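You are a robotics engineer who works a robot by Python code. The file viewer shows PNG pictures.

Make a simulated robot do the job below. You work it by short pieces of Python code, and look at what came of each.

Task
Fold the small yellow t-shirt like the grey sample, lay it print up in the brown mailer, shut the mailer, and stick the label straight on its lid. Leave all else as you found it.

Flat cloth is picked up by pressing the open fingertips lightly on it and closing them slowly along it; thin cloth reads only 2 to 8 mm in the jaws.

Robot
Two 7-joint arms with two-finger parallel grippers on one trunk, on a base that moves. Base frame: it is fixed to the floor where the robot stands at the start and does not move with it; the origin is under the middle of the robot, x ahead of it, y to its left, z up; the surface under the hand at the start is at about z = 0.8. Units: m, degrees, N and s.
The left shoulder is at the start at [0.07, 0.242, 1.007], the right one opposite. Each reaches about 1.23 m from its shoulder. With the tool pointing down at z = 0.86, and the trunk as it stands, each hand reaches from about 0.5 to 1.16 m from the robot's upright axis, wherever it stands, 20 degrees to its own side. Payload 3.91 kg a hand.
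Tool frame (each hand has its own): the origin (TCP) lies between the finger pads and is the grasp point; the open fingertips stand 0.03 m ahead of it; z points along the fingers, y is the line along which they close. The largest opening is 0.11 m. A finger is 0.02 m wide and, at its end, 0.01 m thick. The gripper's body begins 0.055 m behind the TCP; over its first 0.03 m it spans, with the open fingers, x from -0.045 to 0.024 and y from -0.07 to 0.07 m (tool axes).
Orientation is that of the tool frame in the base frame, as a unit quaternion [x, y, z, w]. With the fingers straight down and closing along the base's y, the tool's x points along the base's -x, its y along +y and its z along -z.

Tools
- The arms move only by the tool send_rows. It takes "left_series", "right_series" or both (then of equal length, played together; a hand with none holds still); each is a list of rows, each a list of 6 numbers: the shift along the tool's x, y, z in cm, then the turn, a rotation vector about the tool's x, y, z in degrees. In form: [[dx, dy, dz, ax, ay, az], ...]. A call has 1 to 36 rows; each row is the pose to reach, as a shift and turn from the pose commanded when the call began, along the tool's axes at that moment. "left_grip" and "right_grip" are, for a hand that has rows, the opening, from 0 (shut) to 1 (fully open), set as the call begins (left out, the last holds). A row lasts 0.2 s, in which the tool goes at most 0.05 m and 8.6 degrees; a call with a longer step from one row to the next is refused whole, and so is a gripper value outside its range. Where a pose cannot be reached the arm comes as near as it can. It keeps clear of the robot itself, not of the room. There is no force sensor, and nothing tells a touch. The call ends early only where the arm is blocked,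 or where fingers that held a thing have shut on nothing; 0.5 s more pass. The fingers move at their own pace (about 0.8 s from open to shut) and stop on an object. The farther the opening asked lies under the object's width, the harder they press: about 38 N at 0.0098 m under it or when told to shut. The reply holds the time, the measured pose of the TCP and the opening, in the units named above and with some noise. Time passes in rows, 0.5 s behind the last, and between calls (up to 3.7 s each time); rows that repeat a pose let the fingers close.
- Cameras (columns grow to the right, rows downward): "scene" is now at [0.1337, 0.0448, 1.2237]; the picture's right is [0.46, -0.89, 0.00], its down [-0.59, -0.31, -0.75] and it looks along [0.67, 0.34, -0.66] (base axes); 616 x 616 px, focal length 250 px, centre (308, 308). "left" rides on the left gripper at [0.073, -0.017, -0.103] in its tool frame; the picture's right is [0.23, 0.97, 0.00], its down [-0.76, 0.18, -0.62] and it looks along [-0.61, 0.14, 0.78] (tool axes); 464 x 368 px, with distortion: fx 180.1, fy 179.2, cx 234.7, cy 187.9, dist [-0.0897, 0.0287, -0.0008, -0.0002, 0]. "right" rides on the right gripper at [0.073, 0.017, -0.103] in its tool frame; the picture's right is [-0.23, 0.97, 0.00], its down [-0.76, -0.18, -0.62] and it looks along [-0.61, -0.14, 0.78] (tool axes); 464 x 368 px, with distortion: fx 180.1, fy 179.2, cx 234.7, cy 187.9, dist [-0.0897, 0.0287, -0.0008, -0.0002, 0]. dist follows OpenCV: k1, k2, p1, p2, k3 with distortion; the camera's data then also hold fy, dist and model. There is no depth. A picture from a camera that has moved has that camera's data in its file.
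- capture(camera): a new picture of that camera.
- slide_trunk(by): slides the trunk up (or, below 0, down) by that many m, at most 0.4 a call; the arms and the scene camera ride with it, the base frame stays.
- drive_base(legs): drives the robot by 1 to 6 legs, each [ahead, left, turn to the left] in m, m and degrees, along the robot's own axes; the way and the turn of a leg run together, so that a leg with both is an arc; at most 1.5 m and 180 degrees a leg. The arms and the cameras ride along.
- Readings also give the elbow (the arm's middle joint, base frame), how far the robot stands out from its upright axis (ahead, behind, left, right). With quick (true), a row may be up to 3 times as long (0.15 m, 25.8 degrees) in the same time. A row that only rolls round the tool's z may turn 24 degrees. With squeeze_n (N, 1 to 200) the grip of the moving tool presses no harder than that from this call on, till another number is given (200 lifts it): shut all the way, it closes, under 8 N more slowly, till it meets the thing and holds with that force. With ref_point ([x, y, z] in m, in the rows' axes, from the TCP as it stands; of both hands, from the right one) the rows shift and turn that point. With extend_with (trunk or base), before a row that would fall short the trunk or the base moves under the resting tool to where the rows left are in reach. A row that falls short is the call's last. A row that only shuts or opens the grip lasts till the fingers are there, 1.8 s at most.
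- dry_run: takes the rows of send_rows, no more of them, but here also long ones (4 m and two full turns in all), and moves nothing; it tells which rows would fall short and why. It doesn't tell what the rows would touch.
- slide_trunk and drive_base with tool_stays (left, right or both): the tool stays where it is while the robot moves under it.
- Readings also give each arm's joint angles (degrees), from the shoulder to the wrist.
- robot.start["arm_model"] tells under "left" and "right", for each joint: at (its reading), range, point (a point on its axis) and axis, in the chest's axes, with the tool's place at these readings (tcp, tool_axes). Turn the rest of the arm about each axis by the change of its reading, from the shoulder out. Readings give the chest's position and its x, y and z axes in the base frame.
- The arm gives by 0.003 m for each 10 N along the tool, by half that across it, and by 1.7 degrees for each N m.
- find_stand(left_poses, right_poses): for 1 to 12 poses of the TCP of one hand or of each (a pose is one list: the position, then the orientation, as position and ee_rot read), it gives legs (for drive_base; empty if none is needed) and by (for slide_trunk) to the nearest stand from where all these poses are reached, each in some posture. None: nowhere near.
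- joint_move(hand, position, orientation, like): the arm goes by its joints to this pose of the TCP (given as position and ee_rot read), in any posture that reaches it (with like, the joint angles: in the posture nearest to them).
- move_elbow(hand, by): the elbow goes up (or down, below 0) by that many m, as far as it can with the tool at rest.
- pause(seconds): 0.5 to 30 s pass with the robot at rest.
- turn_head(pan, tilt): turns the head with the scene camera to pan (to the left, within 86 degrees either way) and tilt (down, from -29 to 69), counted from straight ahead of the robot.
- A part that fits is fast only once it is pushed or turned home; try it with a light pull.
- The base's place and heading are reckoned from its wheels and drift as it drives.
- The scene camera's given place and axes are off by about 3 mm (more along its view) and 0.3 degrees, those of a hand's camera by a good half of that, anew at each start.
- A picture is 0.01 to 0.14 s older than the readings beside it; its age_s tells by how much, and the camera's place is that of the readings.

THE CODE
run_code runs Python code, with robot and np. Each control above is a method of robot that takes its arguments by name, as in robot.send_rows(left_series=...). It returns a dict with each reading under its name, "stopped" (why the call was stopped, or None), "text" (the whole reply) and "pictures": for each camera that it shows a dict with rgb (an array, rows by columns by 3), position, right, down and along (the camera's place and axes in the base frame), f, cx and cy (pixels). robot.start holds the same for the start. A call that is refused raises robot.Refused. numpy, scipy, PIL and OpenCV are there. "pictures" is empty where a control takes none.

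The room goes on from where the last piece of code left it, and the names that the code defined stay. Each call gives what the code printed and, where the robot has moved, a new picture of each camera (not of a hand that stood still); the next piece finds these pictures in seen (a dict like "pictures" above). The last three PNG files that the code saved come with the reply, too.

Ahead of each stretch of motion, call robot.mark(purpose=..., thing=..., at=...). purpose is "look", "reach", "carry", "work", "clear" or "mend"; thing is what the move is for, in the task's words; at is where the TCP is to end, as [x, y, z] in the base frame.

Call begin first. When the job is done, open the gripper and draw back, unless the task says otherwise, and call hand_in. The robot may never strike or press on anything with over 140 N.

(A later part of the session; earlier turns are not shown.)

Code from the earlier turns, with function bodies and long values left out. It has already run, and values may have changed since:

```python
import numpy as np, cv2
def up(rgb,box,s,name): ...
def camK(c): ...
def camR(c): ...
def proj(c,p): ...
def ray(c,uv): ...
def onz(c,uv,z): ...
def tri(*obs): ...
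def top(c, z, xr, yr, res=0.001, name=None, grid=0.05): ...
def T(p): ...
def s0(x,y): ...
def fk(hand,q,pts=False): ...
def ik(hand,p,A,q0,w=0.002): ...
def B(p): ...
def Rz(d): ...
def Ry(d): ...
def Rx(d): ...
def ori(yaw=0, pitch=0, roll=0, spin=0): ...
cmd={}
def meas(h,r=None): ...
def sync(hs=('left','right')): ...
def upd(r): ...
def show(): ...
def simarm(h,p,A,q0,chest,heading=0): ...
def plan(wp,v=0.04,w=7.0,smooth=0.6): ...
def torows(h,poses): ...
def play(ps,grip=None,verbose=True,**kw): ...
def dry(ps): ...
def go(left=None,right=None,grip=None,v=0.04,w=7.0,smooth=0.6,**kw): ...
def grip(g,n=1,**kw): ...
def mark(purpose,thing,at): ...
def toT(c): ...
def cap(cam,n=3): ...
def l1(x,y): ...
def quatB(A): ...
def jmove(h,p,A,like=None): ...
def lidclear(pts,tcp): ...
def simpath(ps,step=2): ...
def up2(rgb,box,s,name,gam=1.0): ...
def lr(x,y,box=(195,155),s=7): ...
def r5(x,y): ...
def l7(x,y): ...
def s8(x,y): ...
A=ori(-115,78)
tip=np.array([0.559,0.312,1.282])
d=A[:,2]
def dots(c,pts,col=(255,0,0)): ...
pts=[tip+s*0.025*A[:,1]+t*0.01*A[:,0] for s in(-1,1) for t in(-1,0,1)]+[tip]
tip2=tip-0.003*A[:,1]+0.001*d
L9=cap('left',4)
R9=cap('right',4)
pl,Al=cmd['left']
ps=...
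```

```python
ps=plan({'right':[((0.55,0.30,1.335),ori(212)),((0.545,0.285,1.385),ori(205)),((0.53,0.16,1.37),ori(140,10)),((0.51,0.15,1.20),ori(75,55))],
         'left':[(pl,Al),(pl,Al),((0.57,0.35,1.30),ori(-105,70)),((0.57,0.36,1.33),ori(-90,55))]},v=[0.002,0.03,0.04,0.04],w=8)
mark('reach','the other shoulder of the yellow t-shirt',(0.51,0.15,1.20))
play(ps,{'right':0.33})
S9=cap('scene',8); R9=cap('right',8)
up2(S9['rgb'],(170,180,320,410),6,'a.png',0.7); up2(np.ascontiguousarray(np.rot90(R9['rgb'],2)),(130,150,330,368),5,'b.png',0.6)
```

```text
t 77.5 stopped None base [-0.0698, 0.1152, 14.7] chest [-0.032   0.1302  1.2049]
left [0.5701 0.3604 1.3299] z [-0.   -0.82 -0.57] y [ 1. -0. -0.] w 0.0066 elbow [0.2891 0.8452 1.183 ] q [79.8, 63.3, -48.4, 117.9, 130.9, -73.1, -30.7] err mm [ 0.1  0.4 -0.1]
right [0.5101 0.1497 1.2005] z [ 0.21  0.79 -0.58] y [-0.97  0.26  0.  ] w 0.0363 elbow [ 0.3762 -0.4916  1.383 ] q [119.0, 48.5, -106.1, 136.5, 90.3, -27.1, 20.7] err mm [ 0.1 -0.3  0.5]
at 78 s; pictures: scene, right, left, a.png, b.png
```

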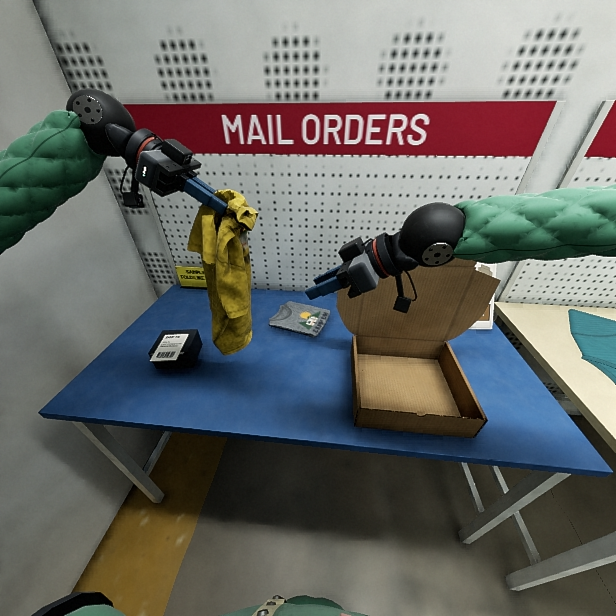

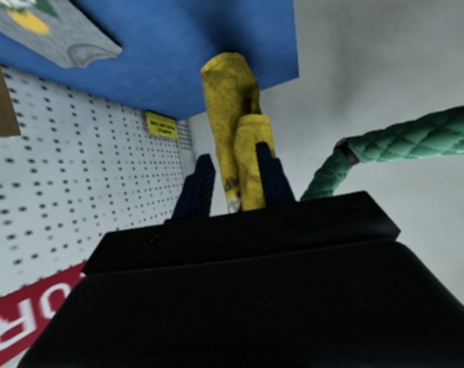

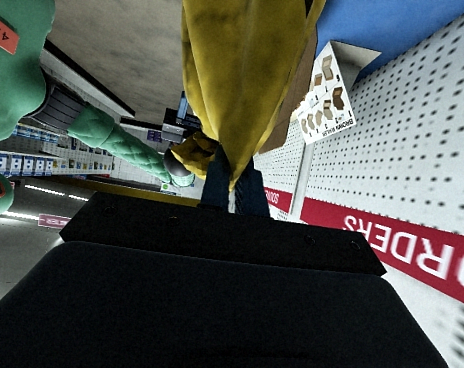

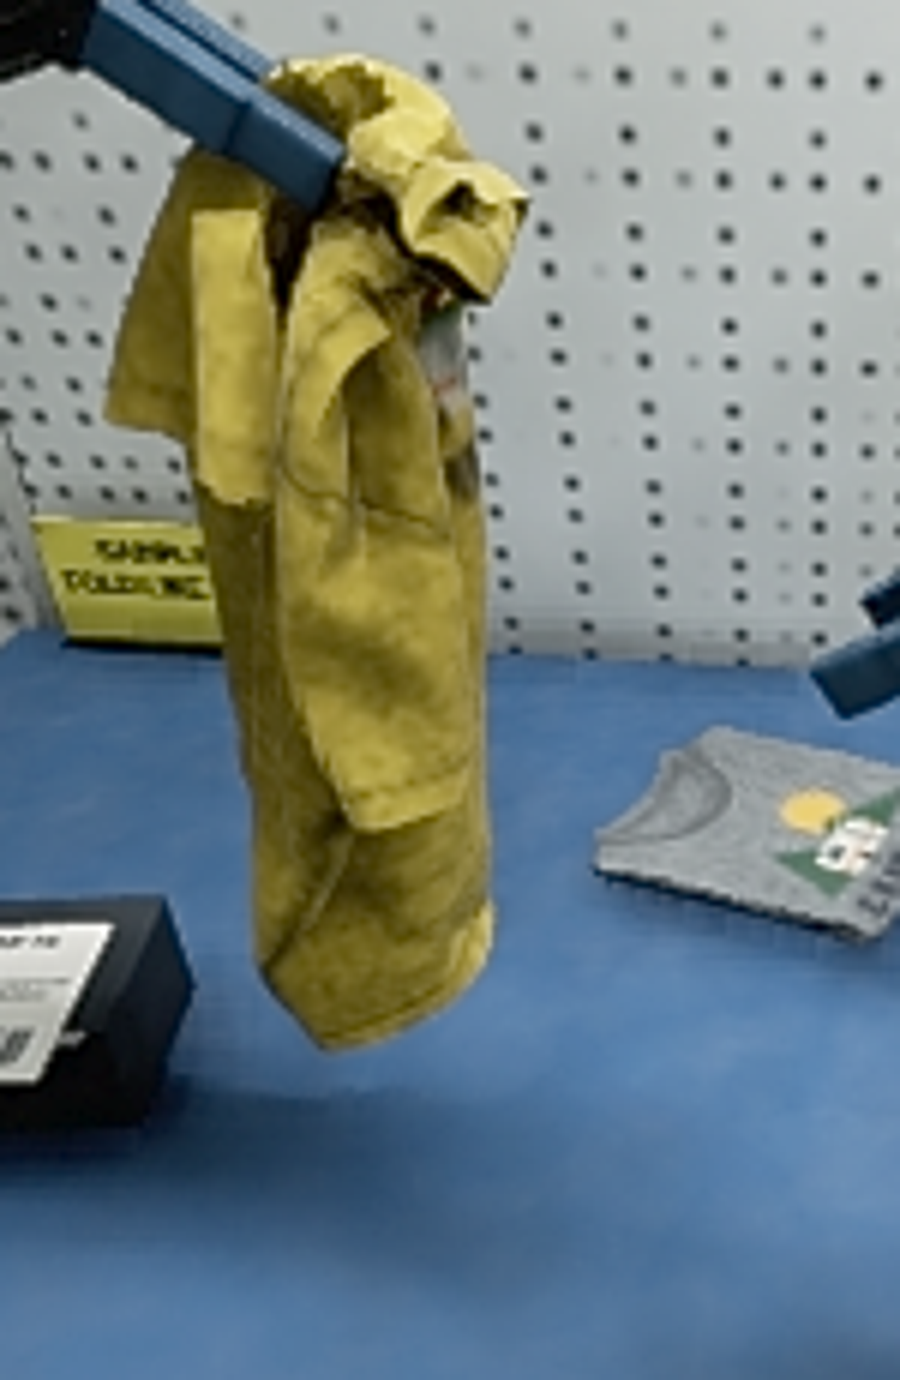

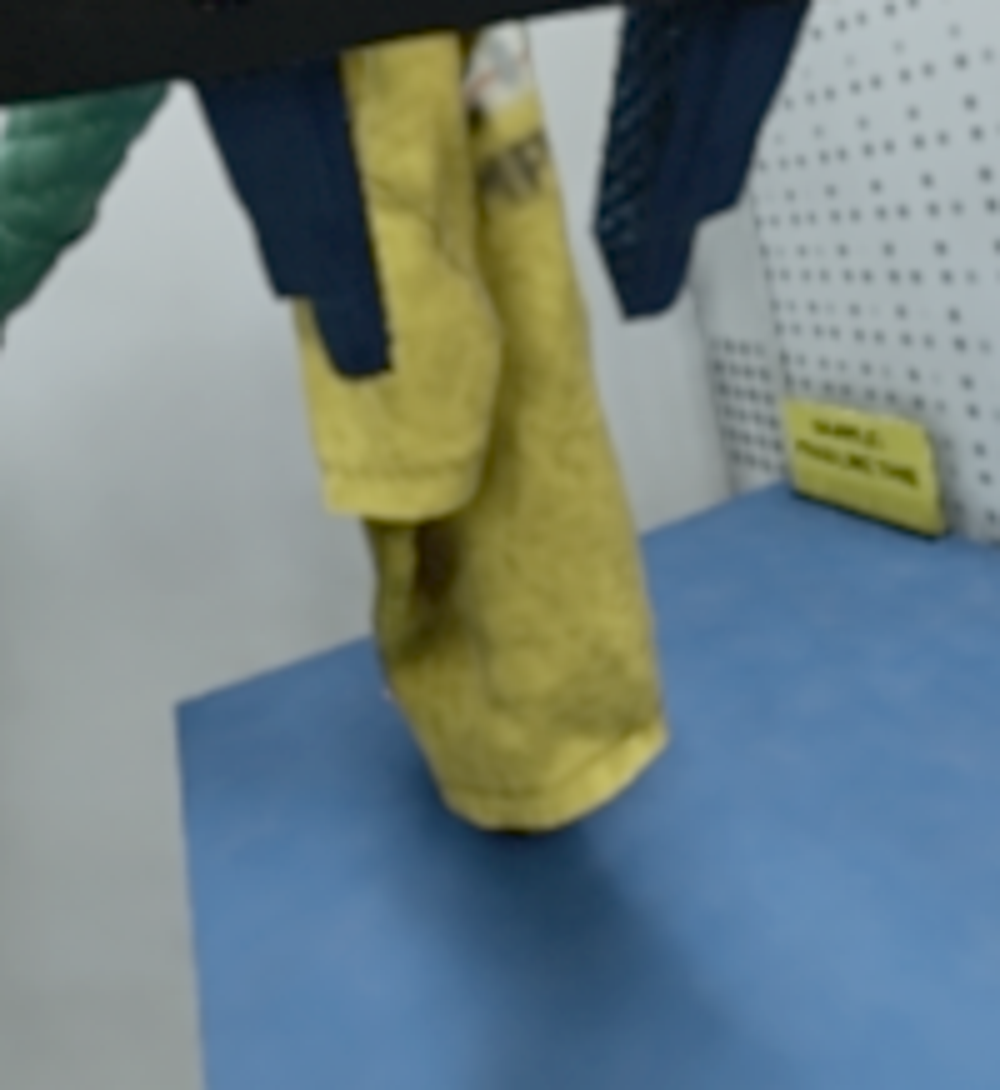

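```python
S9=cap('scene',16); L10=cap('left',12)
up2(S9['rgb'],(180,180,270,290),11,'a.png',0.7); up2(np.ascontiguousarray(np.rot90(L10['rgb'],2)),(190,160,310,300),8,'b.png',0.5)
def s9(x,y): return (170+x/6,180+y/6)
def r9(x,y): return lr(x,y,(130,150),5)
for n,a,b in [('sleeve hem corner',(352,828),(330,512)),('seam front',(445,535),(462,265)),('hem low',(325,1050),(500,828))]:
    print(n,tri((S9,s9(*a)),(R9,r9(*b))))
```

```text
sleeve hem corner (array([0.51141107, 0.34957668, 1.10247096]), [0.0014648669318077963, 0.0014648669318079103])
seam front (array([0.56981093, 0.32259246, 1.18377451]), [0.007358039693122252, 0.007358039693122303])
hem low (array([0.56806744, 0.41649145, 0.92312415]), [0.0026558685642414643, 0.0026558685642414956])
at 78 s; pictures: a.png, b.png
```

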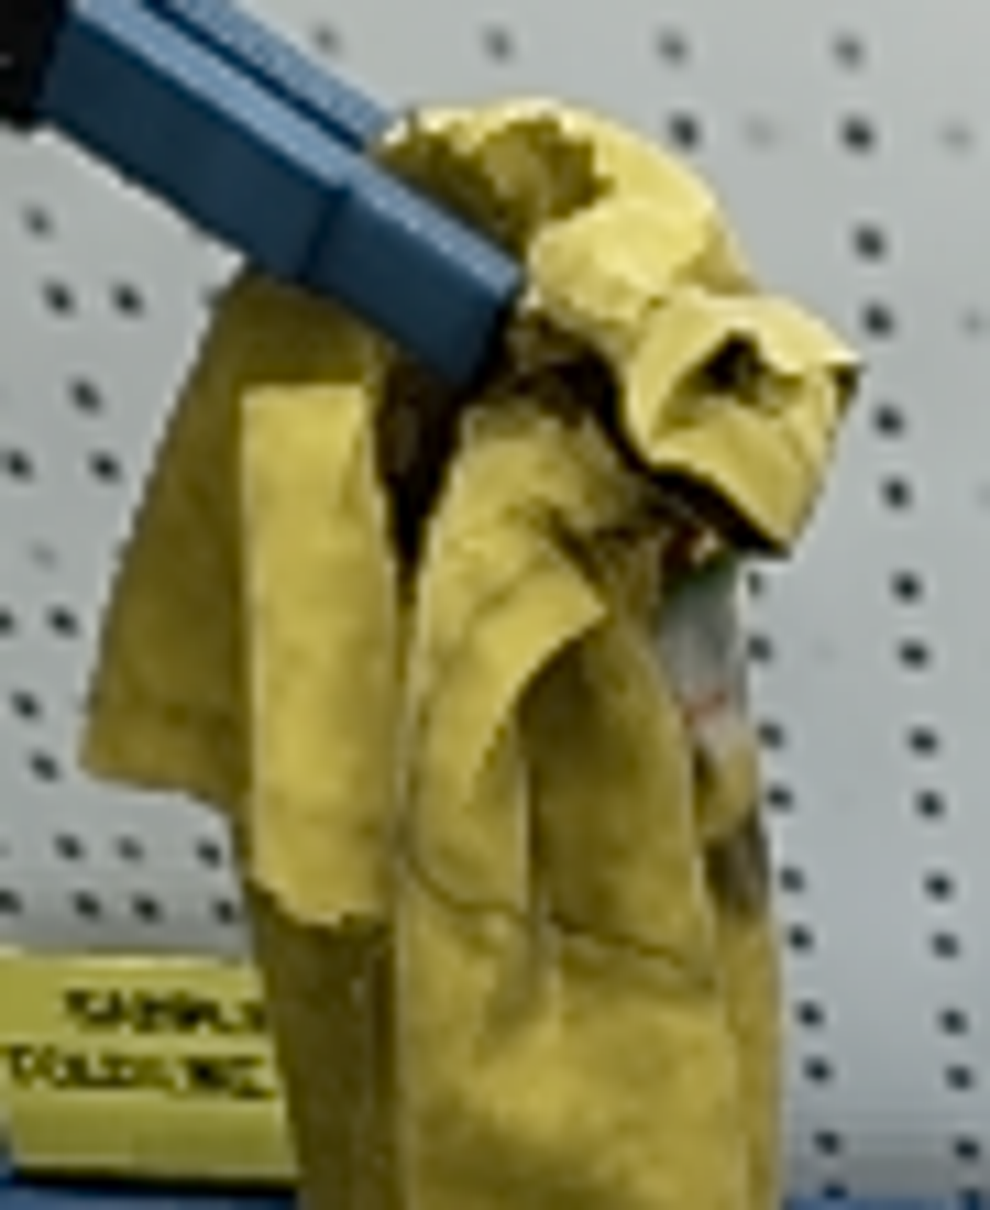

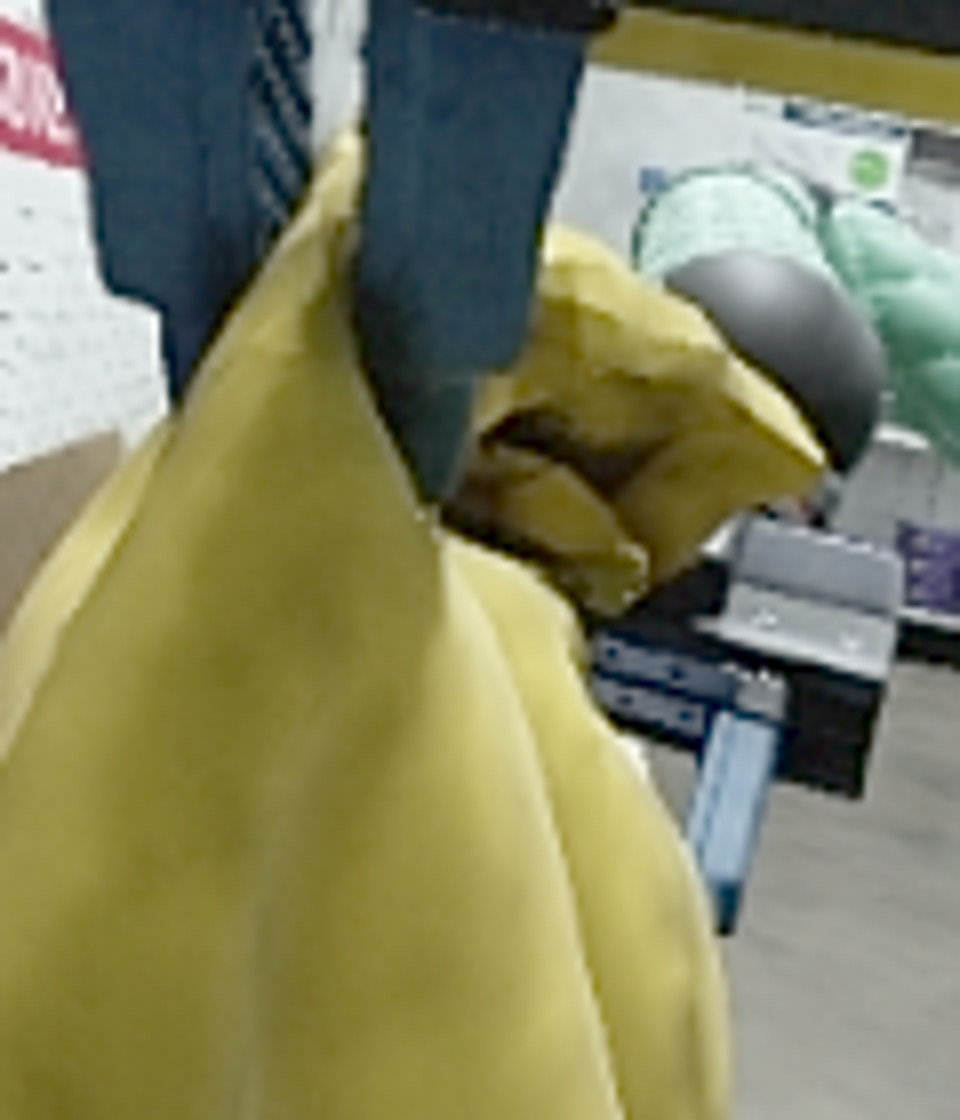

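```python
ps=plan({'left':[((0.58,0.36,1.345),ori(5,25))],'right':[((0.47,0.22,1.24),ori(50,65))]},w=7); simpath(ps); r=dry(ps)
if 'every row' in r['text']:
    mark('work','the yellow t-shirt',(0.47,0.22,1.24))
    play(ps)
    S10=cap('scene',12); R10=cap('right',8); L10=cap('left',8)
    up2(S10['rgb'],(170,170,300,330),7,'a.png',0.7); up2(np.ascontiguousarray(np.rot90(R10['rgb'],2)),(150,150,310,330),6,'b.png',0.6); up2(L10['rgb'],(140,0,340,210),5,'c.png',0.7)
```

```text
left q [ 105.   54.  -68.  123.   92. -106.   72.] elbow [0.36 0.79 1.31] lid clear 0.294 ik err 0.0 lmax 0.85
right q [110.  36. -91. 143.  44. -57.  81.] elbow [ 0.47 -0.4   1.36] lid clear 0.171 ik err 0.0 lmax 0.13
dry: 16 rows; every row is in reach
t 81.3 stopped None base [-0.0698, 0.1152, 14.7] chest [-0.0319  0.1299  1.2047]
left [0.5799 0.3602 1.3452] z [ 0.42  0.04 -0.91] y [-0.09  1.    0.  ] w 0.0063 elbow [0.3466 0.7906 1.329 ] q [108.8, 53.9, -71.4, 123.3, 93.3, -105.0, 73.2] err mm [-0.1  0.2  0.2]
right [0.4693 0.2197 1.2397] z [ 0.58  0.7  -0.42] y [-0.77  0.64 -0.  ] w 0.0363 elbow [ 0.4569 -0.3994  1.381 ] q [112.7, 36.3, -92.3, 144.1, 44.1, -56.3, 82.8] err mm [-0.7 -0.3 -0.3]
at 82 s; pictures: scene, right, left, a.png, b.png, c.png
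```

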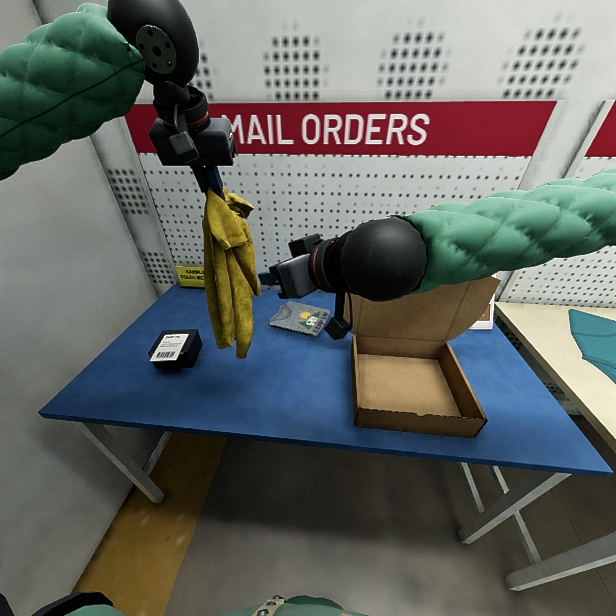

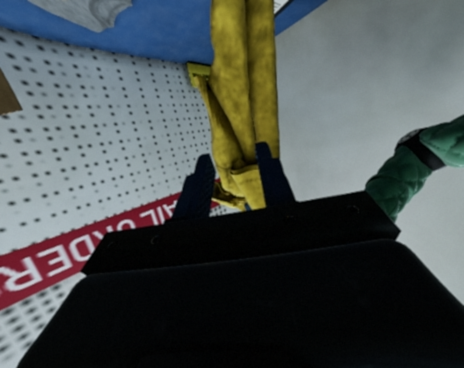

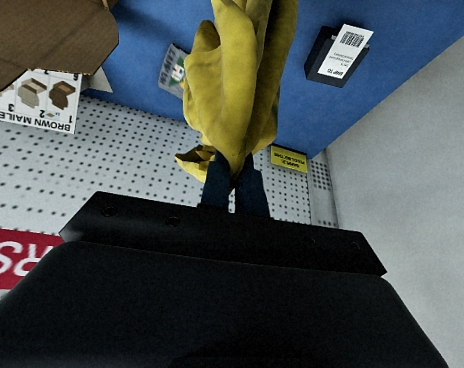

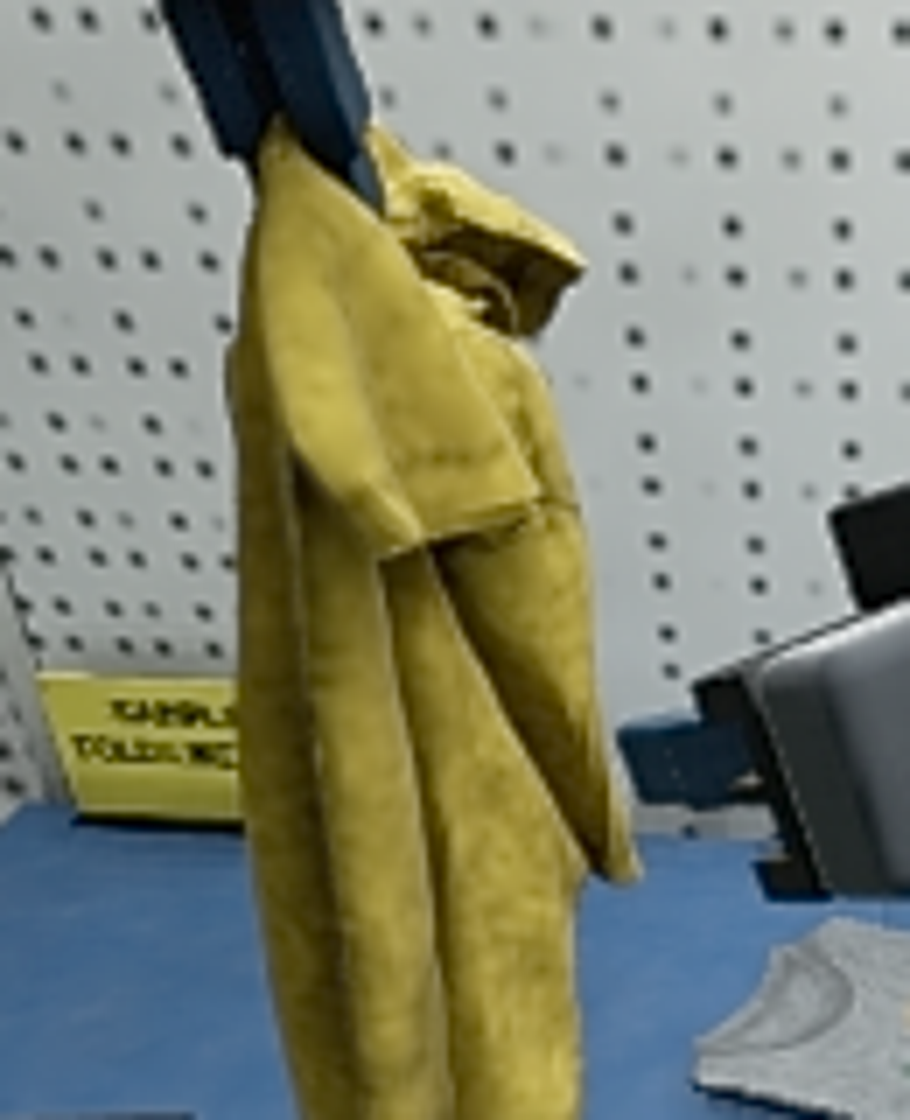

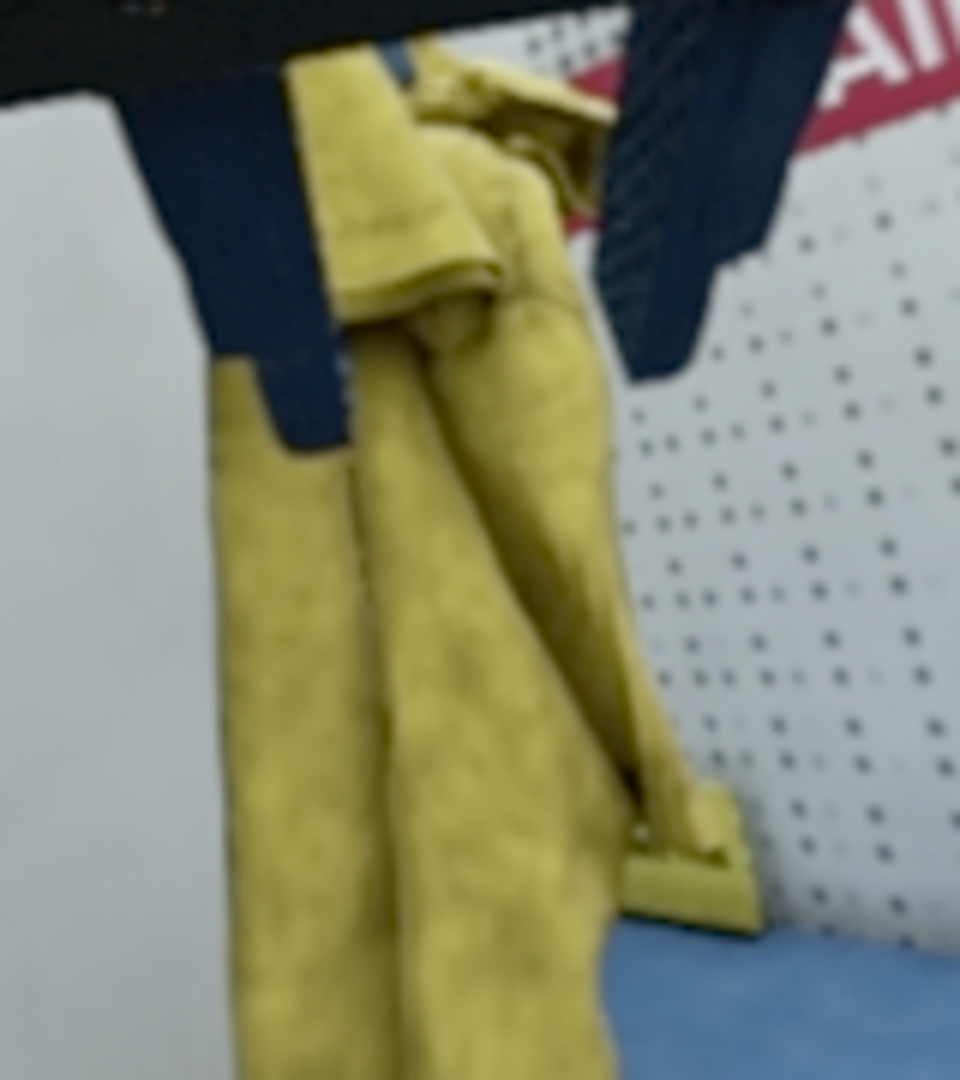

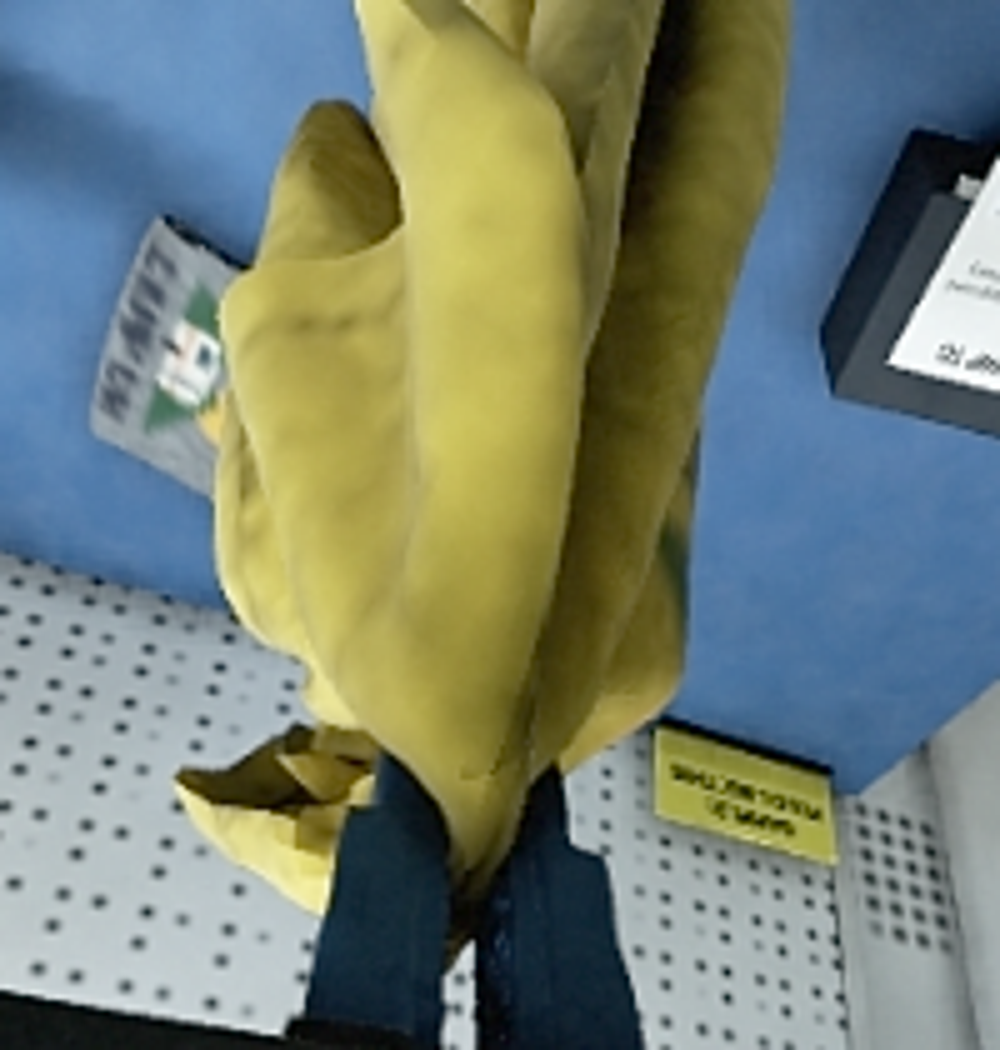

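```python
def s10(x,y): return (170+x/7,170+y/7)
def r10(x,y): return lr(x,y,(150,150),6)
def l10(x,y): return (140+x/5,y/5)
for n,a,b in [('seam sil',(580,507),(588,318)),('seam left',(545,500),(515,298)),('held corner',(540,497),(500,272)),('shoulder top',(520,345),(535,165)),('sleeve end',(638,878),(705,852)),('collar tip',(585,265),(620,115))]:
    p,e=tri((S10,s10(*a)),(R10,r10(*b))); print(n,np.round(p,3),np.round(e,4),'in left',np.round((proj(L10,p)[0]-[140,0])*5))
print(tri((S10,s10(540,497)),(L10,l10(228,290))))
print(tri((S10,s10(638,878)),(L10,l10(330,100))))
print(tri((S10,s10(560,420)),(L10,l10(218,560))))
```

```text
seam sil [0.6   0.305 1.239] [0.0009 0.0009] in left [241. 440.]
seam left [0.58  0.309 1.247] [0.0021 0.0021] in left [261. 382.]
held corner [0.572 0.306 1.252] [0.0007 0.0007] in left [244. 351.]
shoulder top [0.609 0.318 1.284] [0.0001 0.0001] in left [254. 643.]
sleeve end [0.59  0.298 1.113] [0.0014 0.0014] in left [325. 117.]
collar tip [0.642 0.307 1.298] [0.0008 0.0008] in left [177. 781.]
(array([0.56084826, 0.30278937, 1.25654438]), [0.0011065057217197194, 0.0011065057217197112])
(array([0.585199  , 0.2975297 , 1.11682995]), [0.0017015060271100178, 0.0017015060271099427])
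(array([0.60867924, 0.30792134, 1.26380756]), [0.001668259631311673, 0.0016682596313118234])
at 82 s; pictures: none, as the robot has not moved
```

```python
A=ori(32,72); d=A[:,2]; tip=np.array([0.599,0.314,1.225])
ps=plan({'right':[(tip-0.075*d,A)]},v=0.03); simpath(ps); r=dry(ps)
if 'every row' in r['text']:
    mark('reach','the other shoulder of the yellow t-shirt',tip-0.03*d)
    play(ps)
    R11=cap('right',8); L11=cap('left',6); S11=cap('scene',6)
    pts=[tip+s*0.018*A[:,1]+t*0.01*A[:,0] for s in(-1,1) for t in(-1,0,1)]+[tip]
    up2(np.ascontiguousarray(np.rot90(dots(R11,pts),2)),(150,150,310,330),6,'b.png',0.6); up2(dots(L11,pts),(120,0,320,210),5,'c.png',0.7)
```

```text
right q [110.  24. -94. 135.  33. -75.  95.] elbow [ 0.51 -0.3   1.38] lid clear 0.185 ik err 0.0 lmax 0.21
dry: 5 rows; every row is in reach
t 83.5 stopped None base [-0.0698, 0.1152, 14.7] chest [-0.0311  0.1312  1.2042]
left [0.5801 0.36   1.3451] z [ 0.42  0.04 -0.91] y [-0.09  1.    0.  ] w 0.0063 elbow [0.3483 0.7892 1.329 ] q [108.9, 53.7, -71.3, 123.3, 93.4, -105.2, 73.3] err mm [0.1 0.  0.1]
right [0.5384 0.2764 1.2478] z [ 0.81  0.5  -0.31] y [-0.53  0.85 -0.  ] w 0.0363 elbow [ 0.5076 -0.2997  1.384 ] q [110.9, 24.5, -93.3, 135.7, 33.3, -75.6, 95.4] err mm [-0.2  0.2 -0.4]
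at 84 s; pictures: scene, right, b.png, c.png
```

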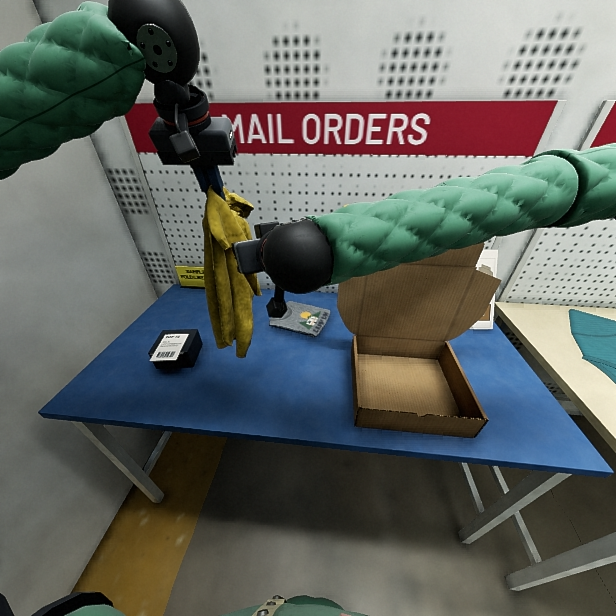

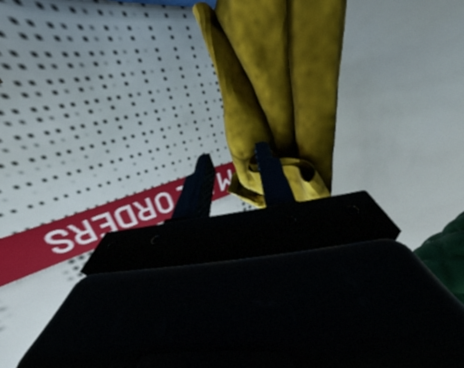

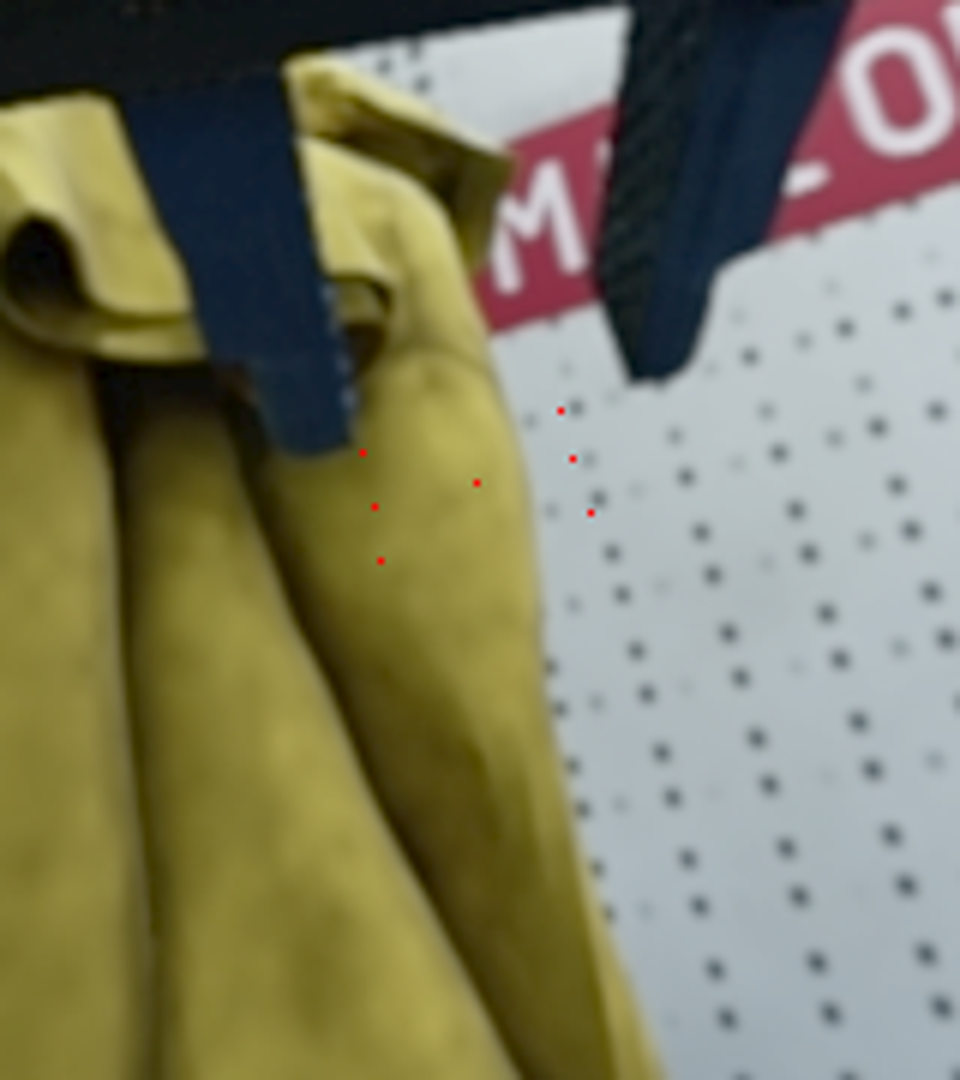

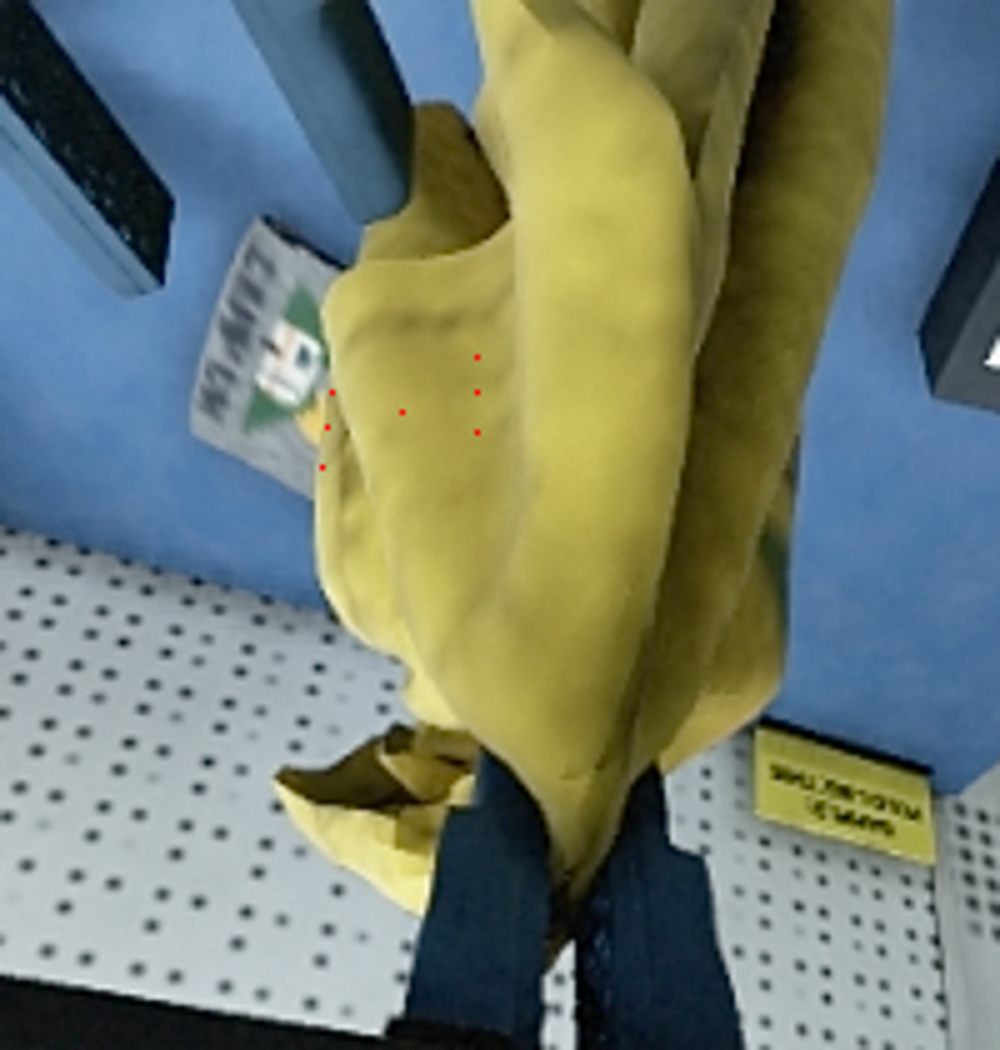

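```python
for n,a,b in [('seam left',(510,298),(398,353)),('dart',(541,312),(435,375)),('seam sil',(588,318),(495,378)),('held corner',(500,272),(388,292)),('shoulder top',(535,165),(430,190)),('collar tip',(620,115),(513,157))]:
    p,e=tri((R10,r10(*a)),(R11,r10(*b))); print(n,np.round(p,3),np.round(e,4), 'along',round((p-tip)@d,3),'y',round((p-tip)@A[:,1],3),'x',round((p-tip)@A[:,0],3))
```

```text
seam left [0.581 0.313 1.246] [0. 0.] along -0.022 y 0.009 x -0.015
dart [0.589 0.311 1.242] [0.0005 0.0005] along -0.015 y 0.003 x -0.013
seam sil [0.597 0.304 1.239] [0.0014 0.0014] along -0.011 y -0.008 x -0.012
held corner [0.57  0.306 1.253] [0.0011 0.0011] along -0.036 y 0.009 x -0.018
shoulder top [0.602 0.312 1.281] [0.0013 0.0013] along -0.016 y -0.003 x -0.054
collar tip [0.646 0.31  1.298] [0.0011 0.0011] along 0.014 y -0.028 x -0.081
at 84 s; pictures: none, as the robot has not moved
```

```python
tip2=tip+0.005*d+0.002*A[:,1]
go(right=[(tip2-0.03*d,A)],v=0.015,verbose=False)
grip({'right':0.0})
R12=cap('right',4); L12=cap('left',4)
up2(np.ascontiguousarray(np.rot90(R12['rgb'],2)),(150,150,310,330),6,'b.png',0.6); up2(L12['rgb'],(120,0,320,210),5,'c.png',0.7)
```

```text
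t 86.8 stopped None base [-0.0698, 0.1152, 14.7] chest [-0.0309  0.1314  1.2043]
left [0.5803 0.3606 1.345 ] z [ 0.42  0.04 -0.91] y [-0.09  1.    0.  ] w 0.0063 elbow [0.3475 0.7904 1.329 ] q [108.9, 53.7, -71.3, 123.3, 93.4, -105.1, 73.2] err mm [0.3 0.6 0. ]
right [0.5776 0.3031 1.2328] z [ 0.8   0.5  -0.31] y [-0.53  0.85 -0.  ] w 0.002 elbow [ 0.5207 -0.2803  1.368 ] q [108.8, 22.3, -94.8, 130.3, 30.8, -72.6, 94.1] err mm [-0.2 -0.   0.1]
at 87 s; pictures: scene, right, b.png, c.png
```

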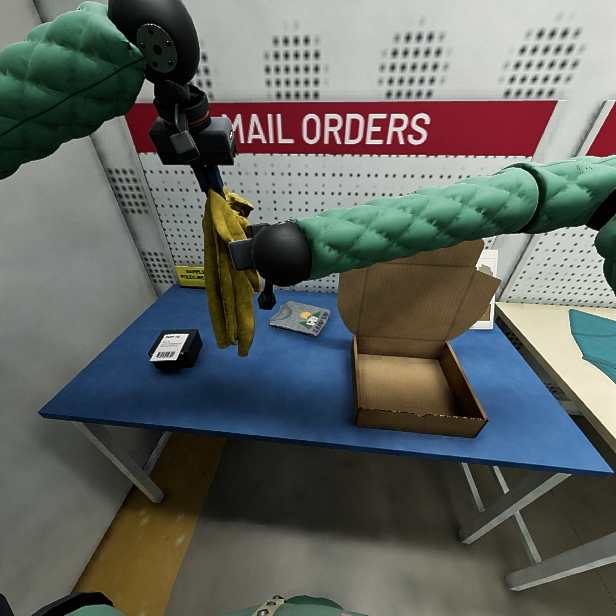

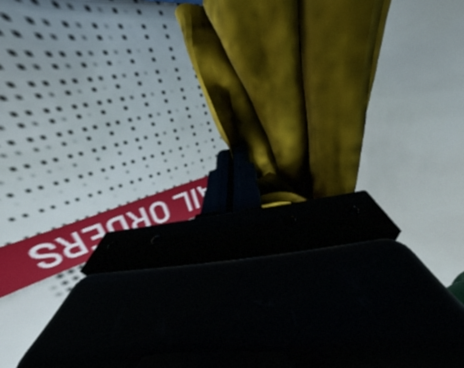

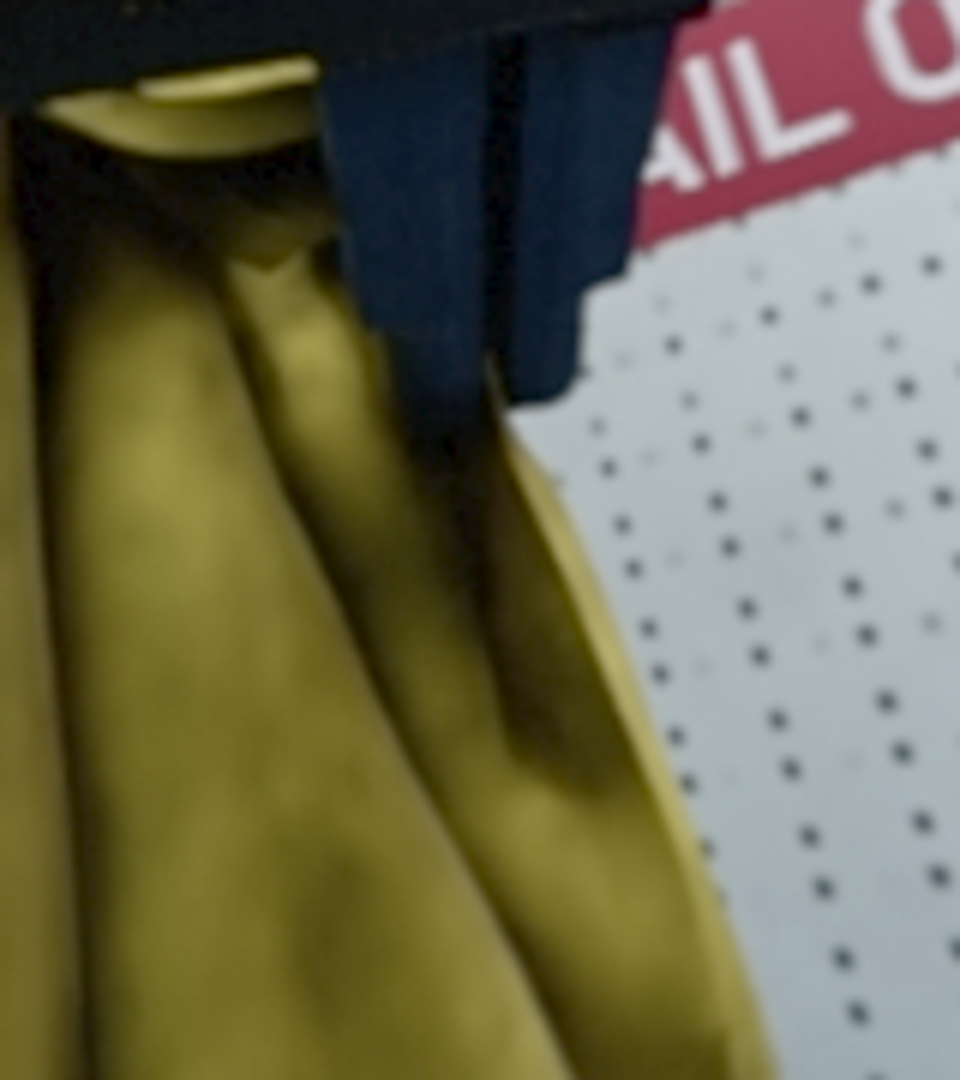

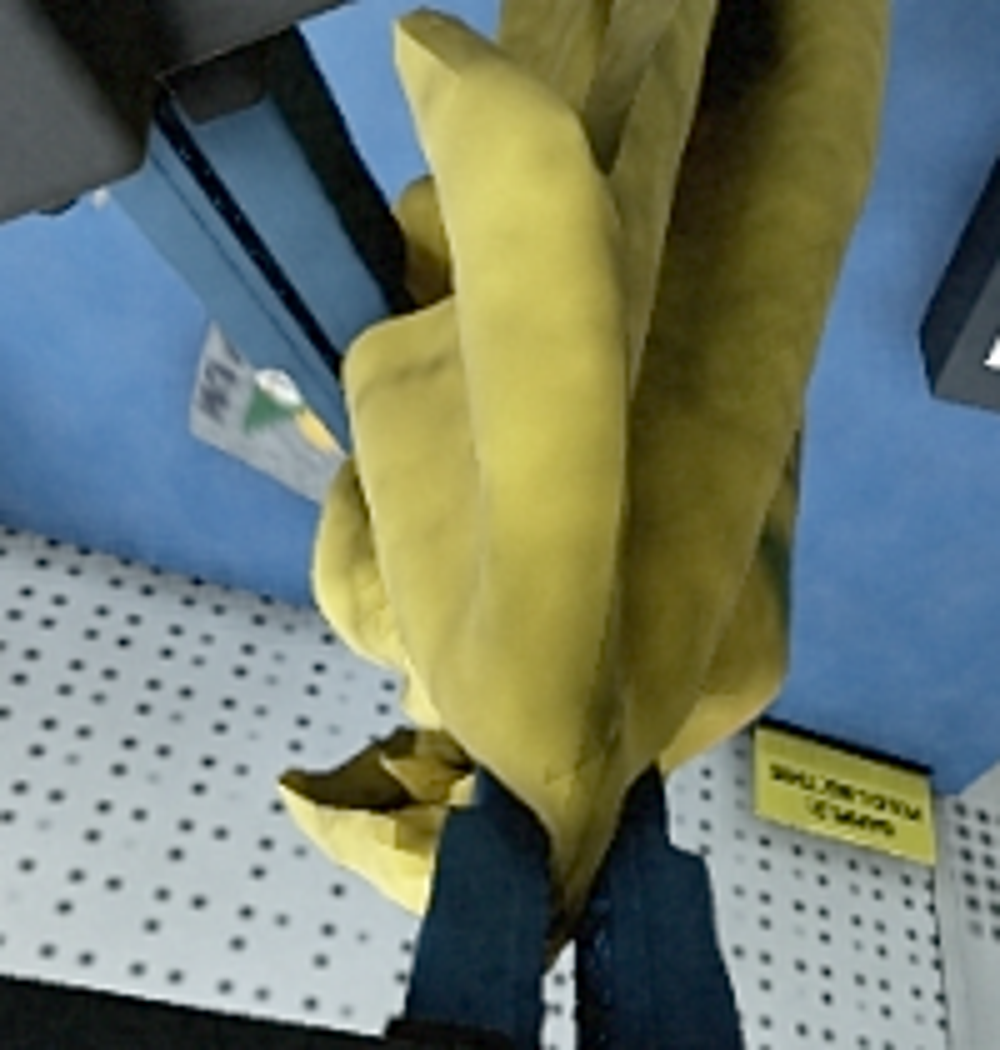

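```python
def tcp(tip,A,d=0.03): return np.array(tip,float)-d*A[:,2]
def tipof(h): p,A=meas(h); return p+0.03*A[:,2]
print(tipof('left'),tipof('right'))
Al=ori(-85,40);Ar=ori(85,40)
ps=plan({'left':[(tcp((0.59,0.385,1.31),ori(-40,35)),ori(-40,35)),(tcp((0.59,0.40,1.30),Al),Al)],'right':[(tcp((0.595,0.29,1.255),ori(60,58)),ori(60,58)),(tcp((0.59,0.275,1.30),Ar),Ar)]},v=0.02,w=7); simpath(ps); r=dry(ps)
if 'every row' in r['text']:
    mark('work','the yellow t-shirt',tcp((0.59,0.275,1.30),Ar))
    play(ps)
    S12=cap('scene',10); up2(S12['rgb'],(160,170,320,390),5,'a.png',0.7)
```

```text
[0.5929397  0.36174604 1.31782444] [0.60169938 0.31820974 1.22336534]
left q [ 88.  66. -58. 114. 125. -84. -30.] elbow [0.27 0.85 1.22] lid clear 0.3 ik err 0.0 lmax 0.86
right q [110.  30. -84. 111. 114. -59.  -1.] elbow [ 0.49 -0.35  1.38] lid clear 0.165 ik err 0.0 lmax 0.23
dry: 15 rows; every row is in reach
t 91.4 stopped None base [-0.0698, 0.1152, 14.7] chest [-0.031   0.1317  1.204 ]
left [0.5887 0.4199 1.3229] z [ 0.05 -0.64 -0.76] y [ 1.    0.09 -0.01] w 0.0059 elbow [0.2709 0.8549 1.223 ] q [89.5, 65.9, -57.1, 114.5, 125.1, -84.3, -28.6] err mm [ 0.3  0.7 -0.1]
right [0.5888 0.2559 1.323 ] z [ 0.06  0.64 -0.76] y [-1.    0.09  0.  ] w 0.002 elbow [ 0.4613 -0.3572  1.425 ] q [117.3, 31.2, -90.7, 111.8, 118.7, -53.3, -3.7] err mm [0.5 0.1 0. ]
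at 92 s; pictures: scene, right, left, a.png
```

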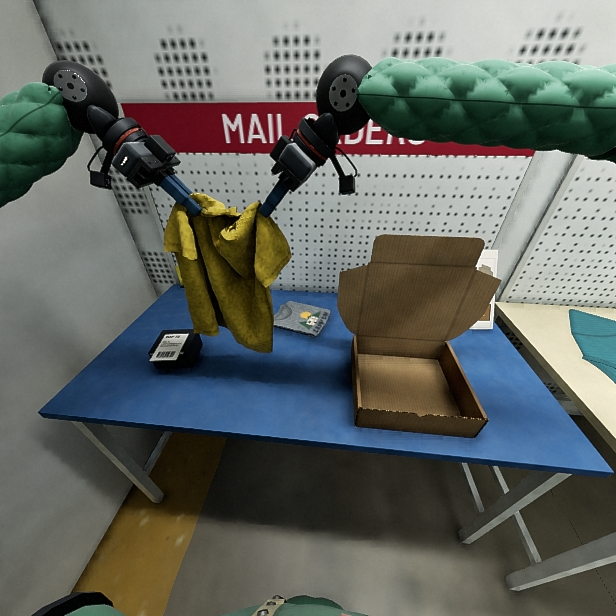

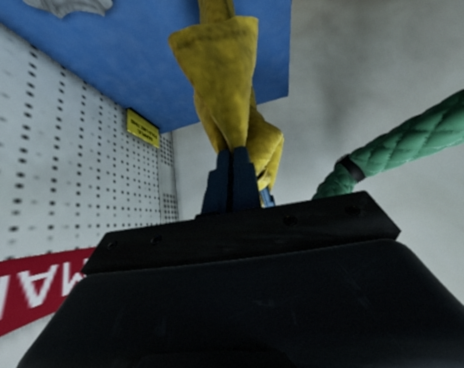

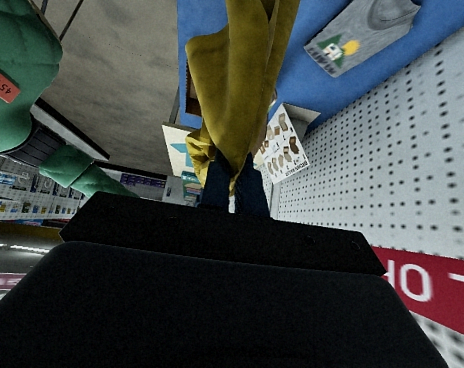

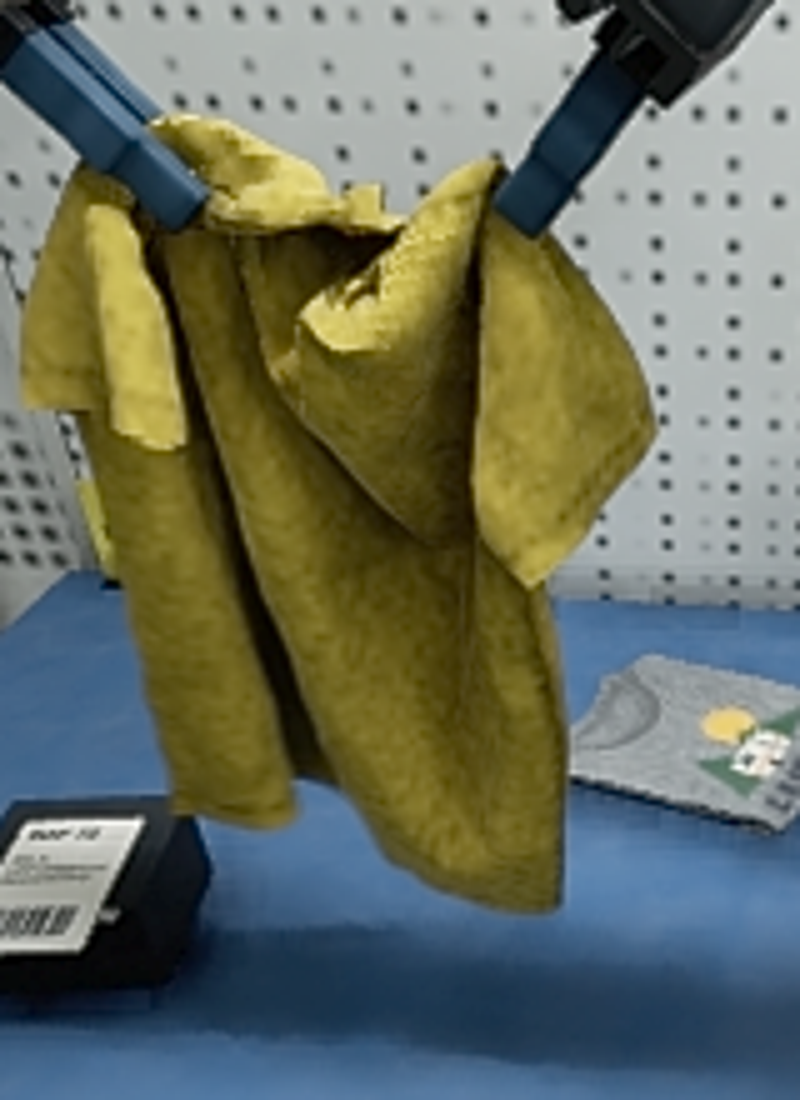

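```python
mark('work','the yellow t-shirt',tcp((0.59,0.25,1.30),Ar))
go(left=[(tcp((0.59,0.425,1.30),Al),Al)],right=[(tcp((0.59,0.25,1.30),Ar),Ar)],v=0.01)
S12=cap('scene',10); up2(S12['rgb'],(150,170,320,370),6,'a.png',0.7)
```

```text
t 94.0 stopped None base [-0.0698, 0.1152, 14.7] chest [-0.0311  0.1315  1.2051]
left [0.5885 0.4447 1.3232] z [ 0.05 -0.64 -0.76] y [ 1.    0.09 -0.01] w 0.0059 elbow [0.2534 0.8633 1.224 ] q [89.5, 67.9, -57.4, 113.6, 126.2, -85.3, -31.2] err mm [0.2 0.5 0.2]
right [0.589  0.231  1.3223] z [ 0.06  0.64 -0.76] y [-1.    0.09  0.  ] w 0.002 elbow [ 0.4526 -0.3798  1.419 ] q [117.0, 33.8, -90.6, 113.1, 119.2, -54.1, -5.0] err mm [ 0.7  0.2 -0.7]
at 95 s; pictures: scene, right, left, a.png
```

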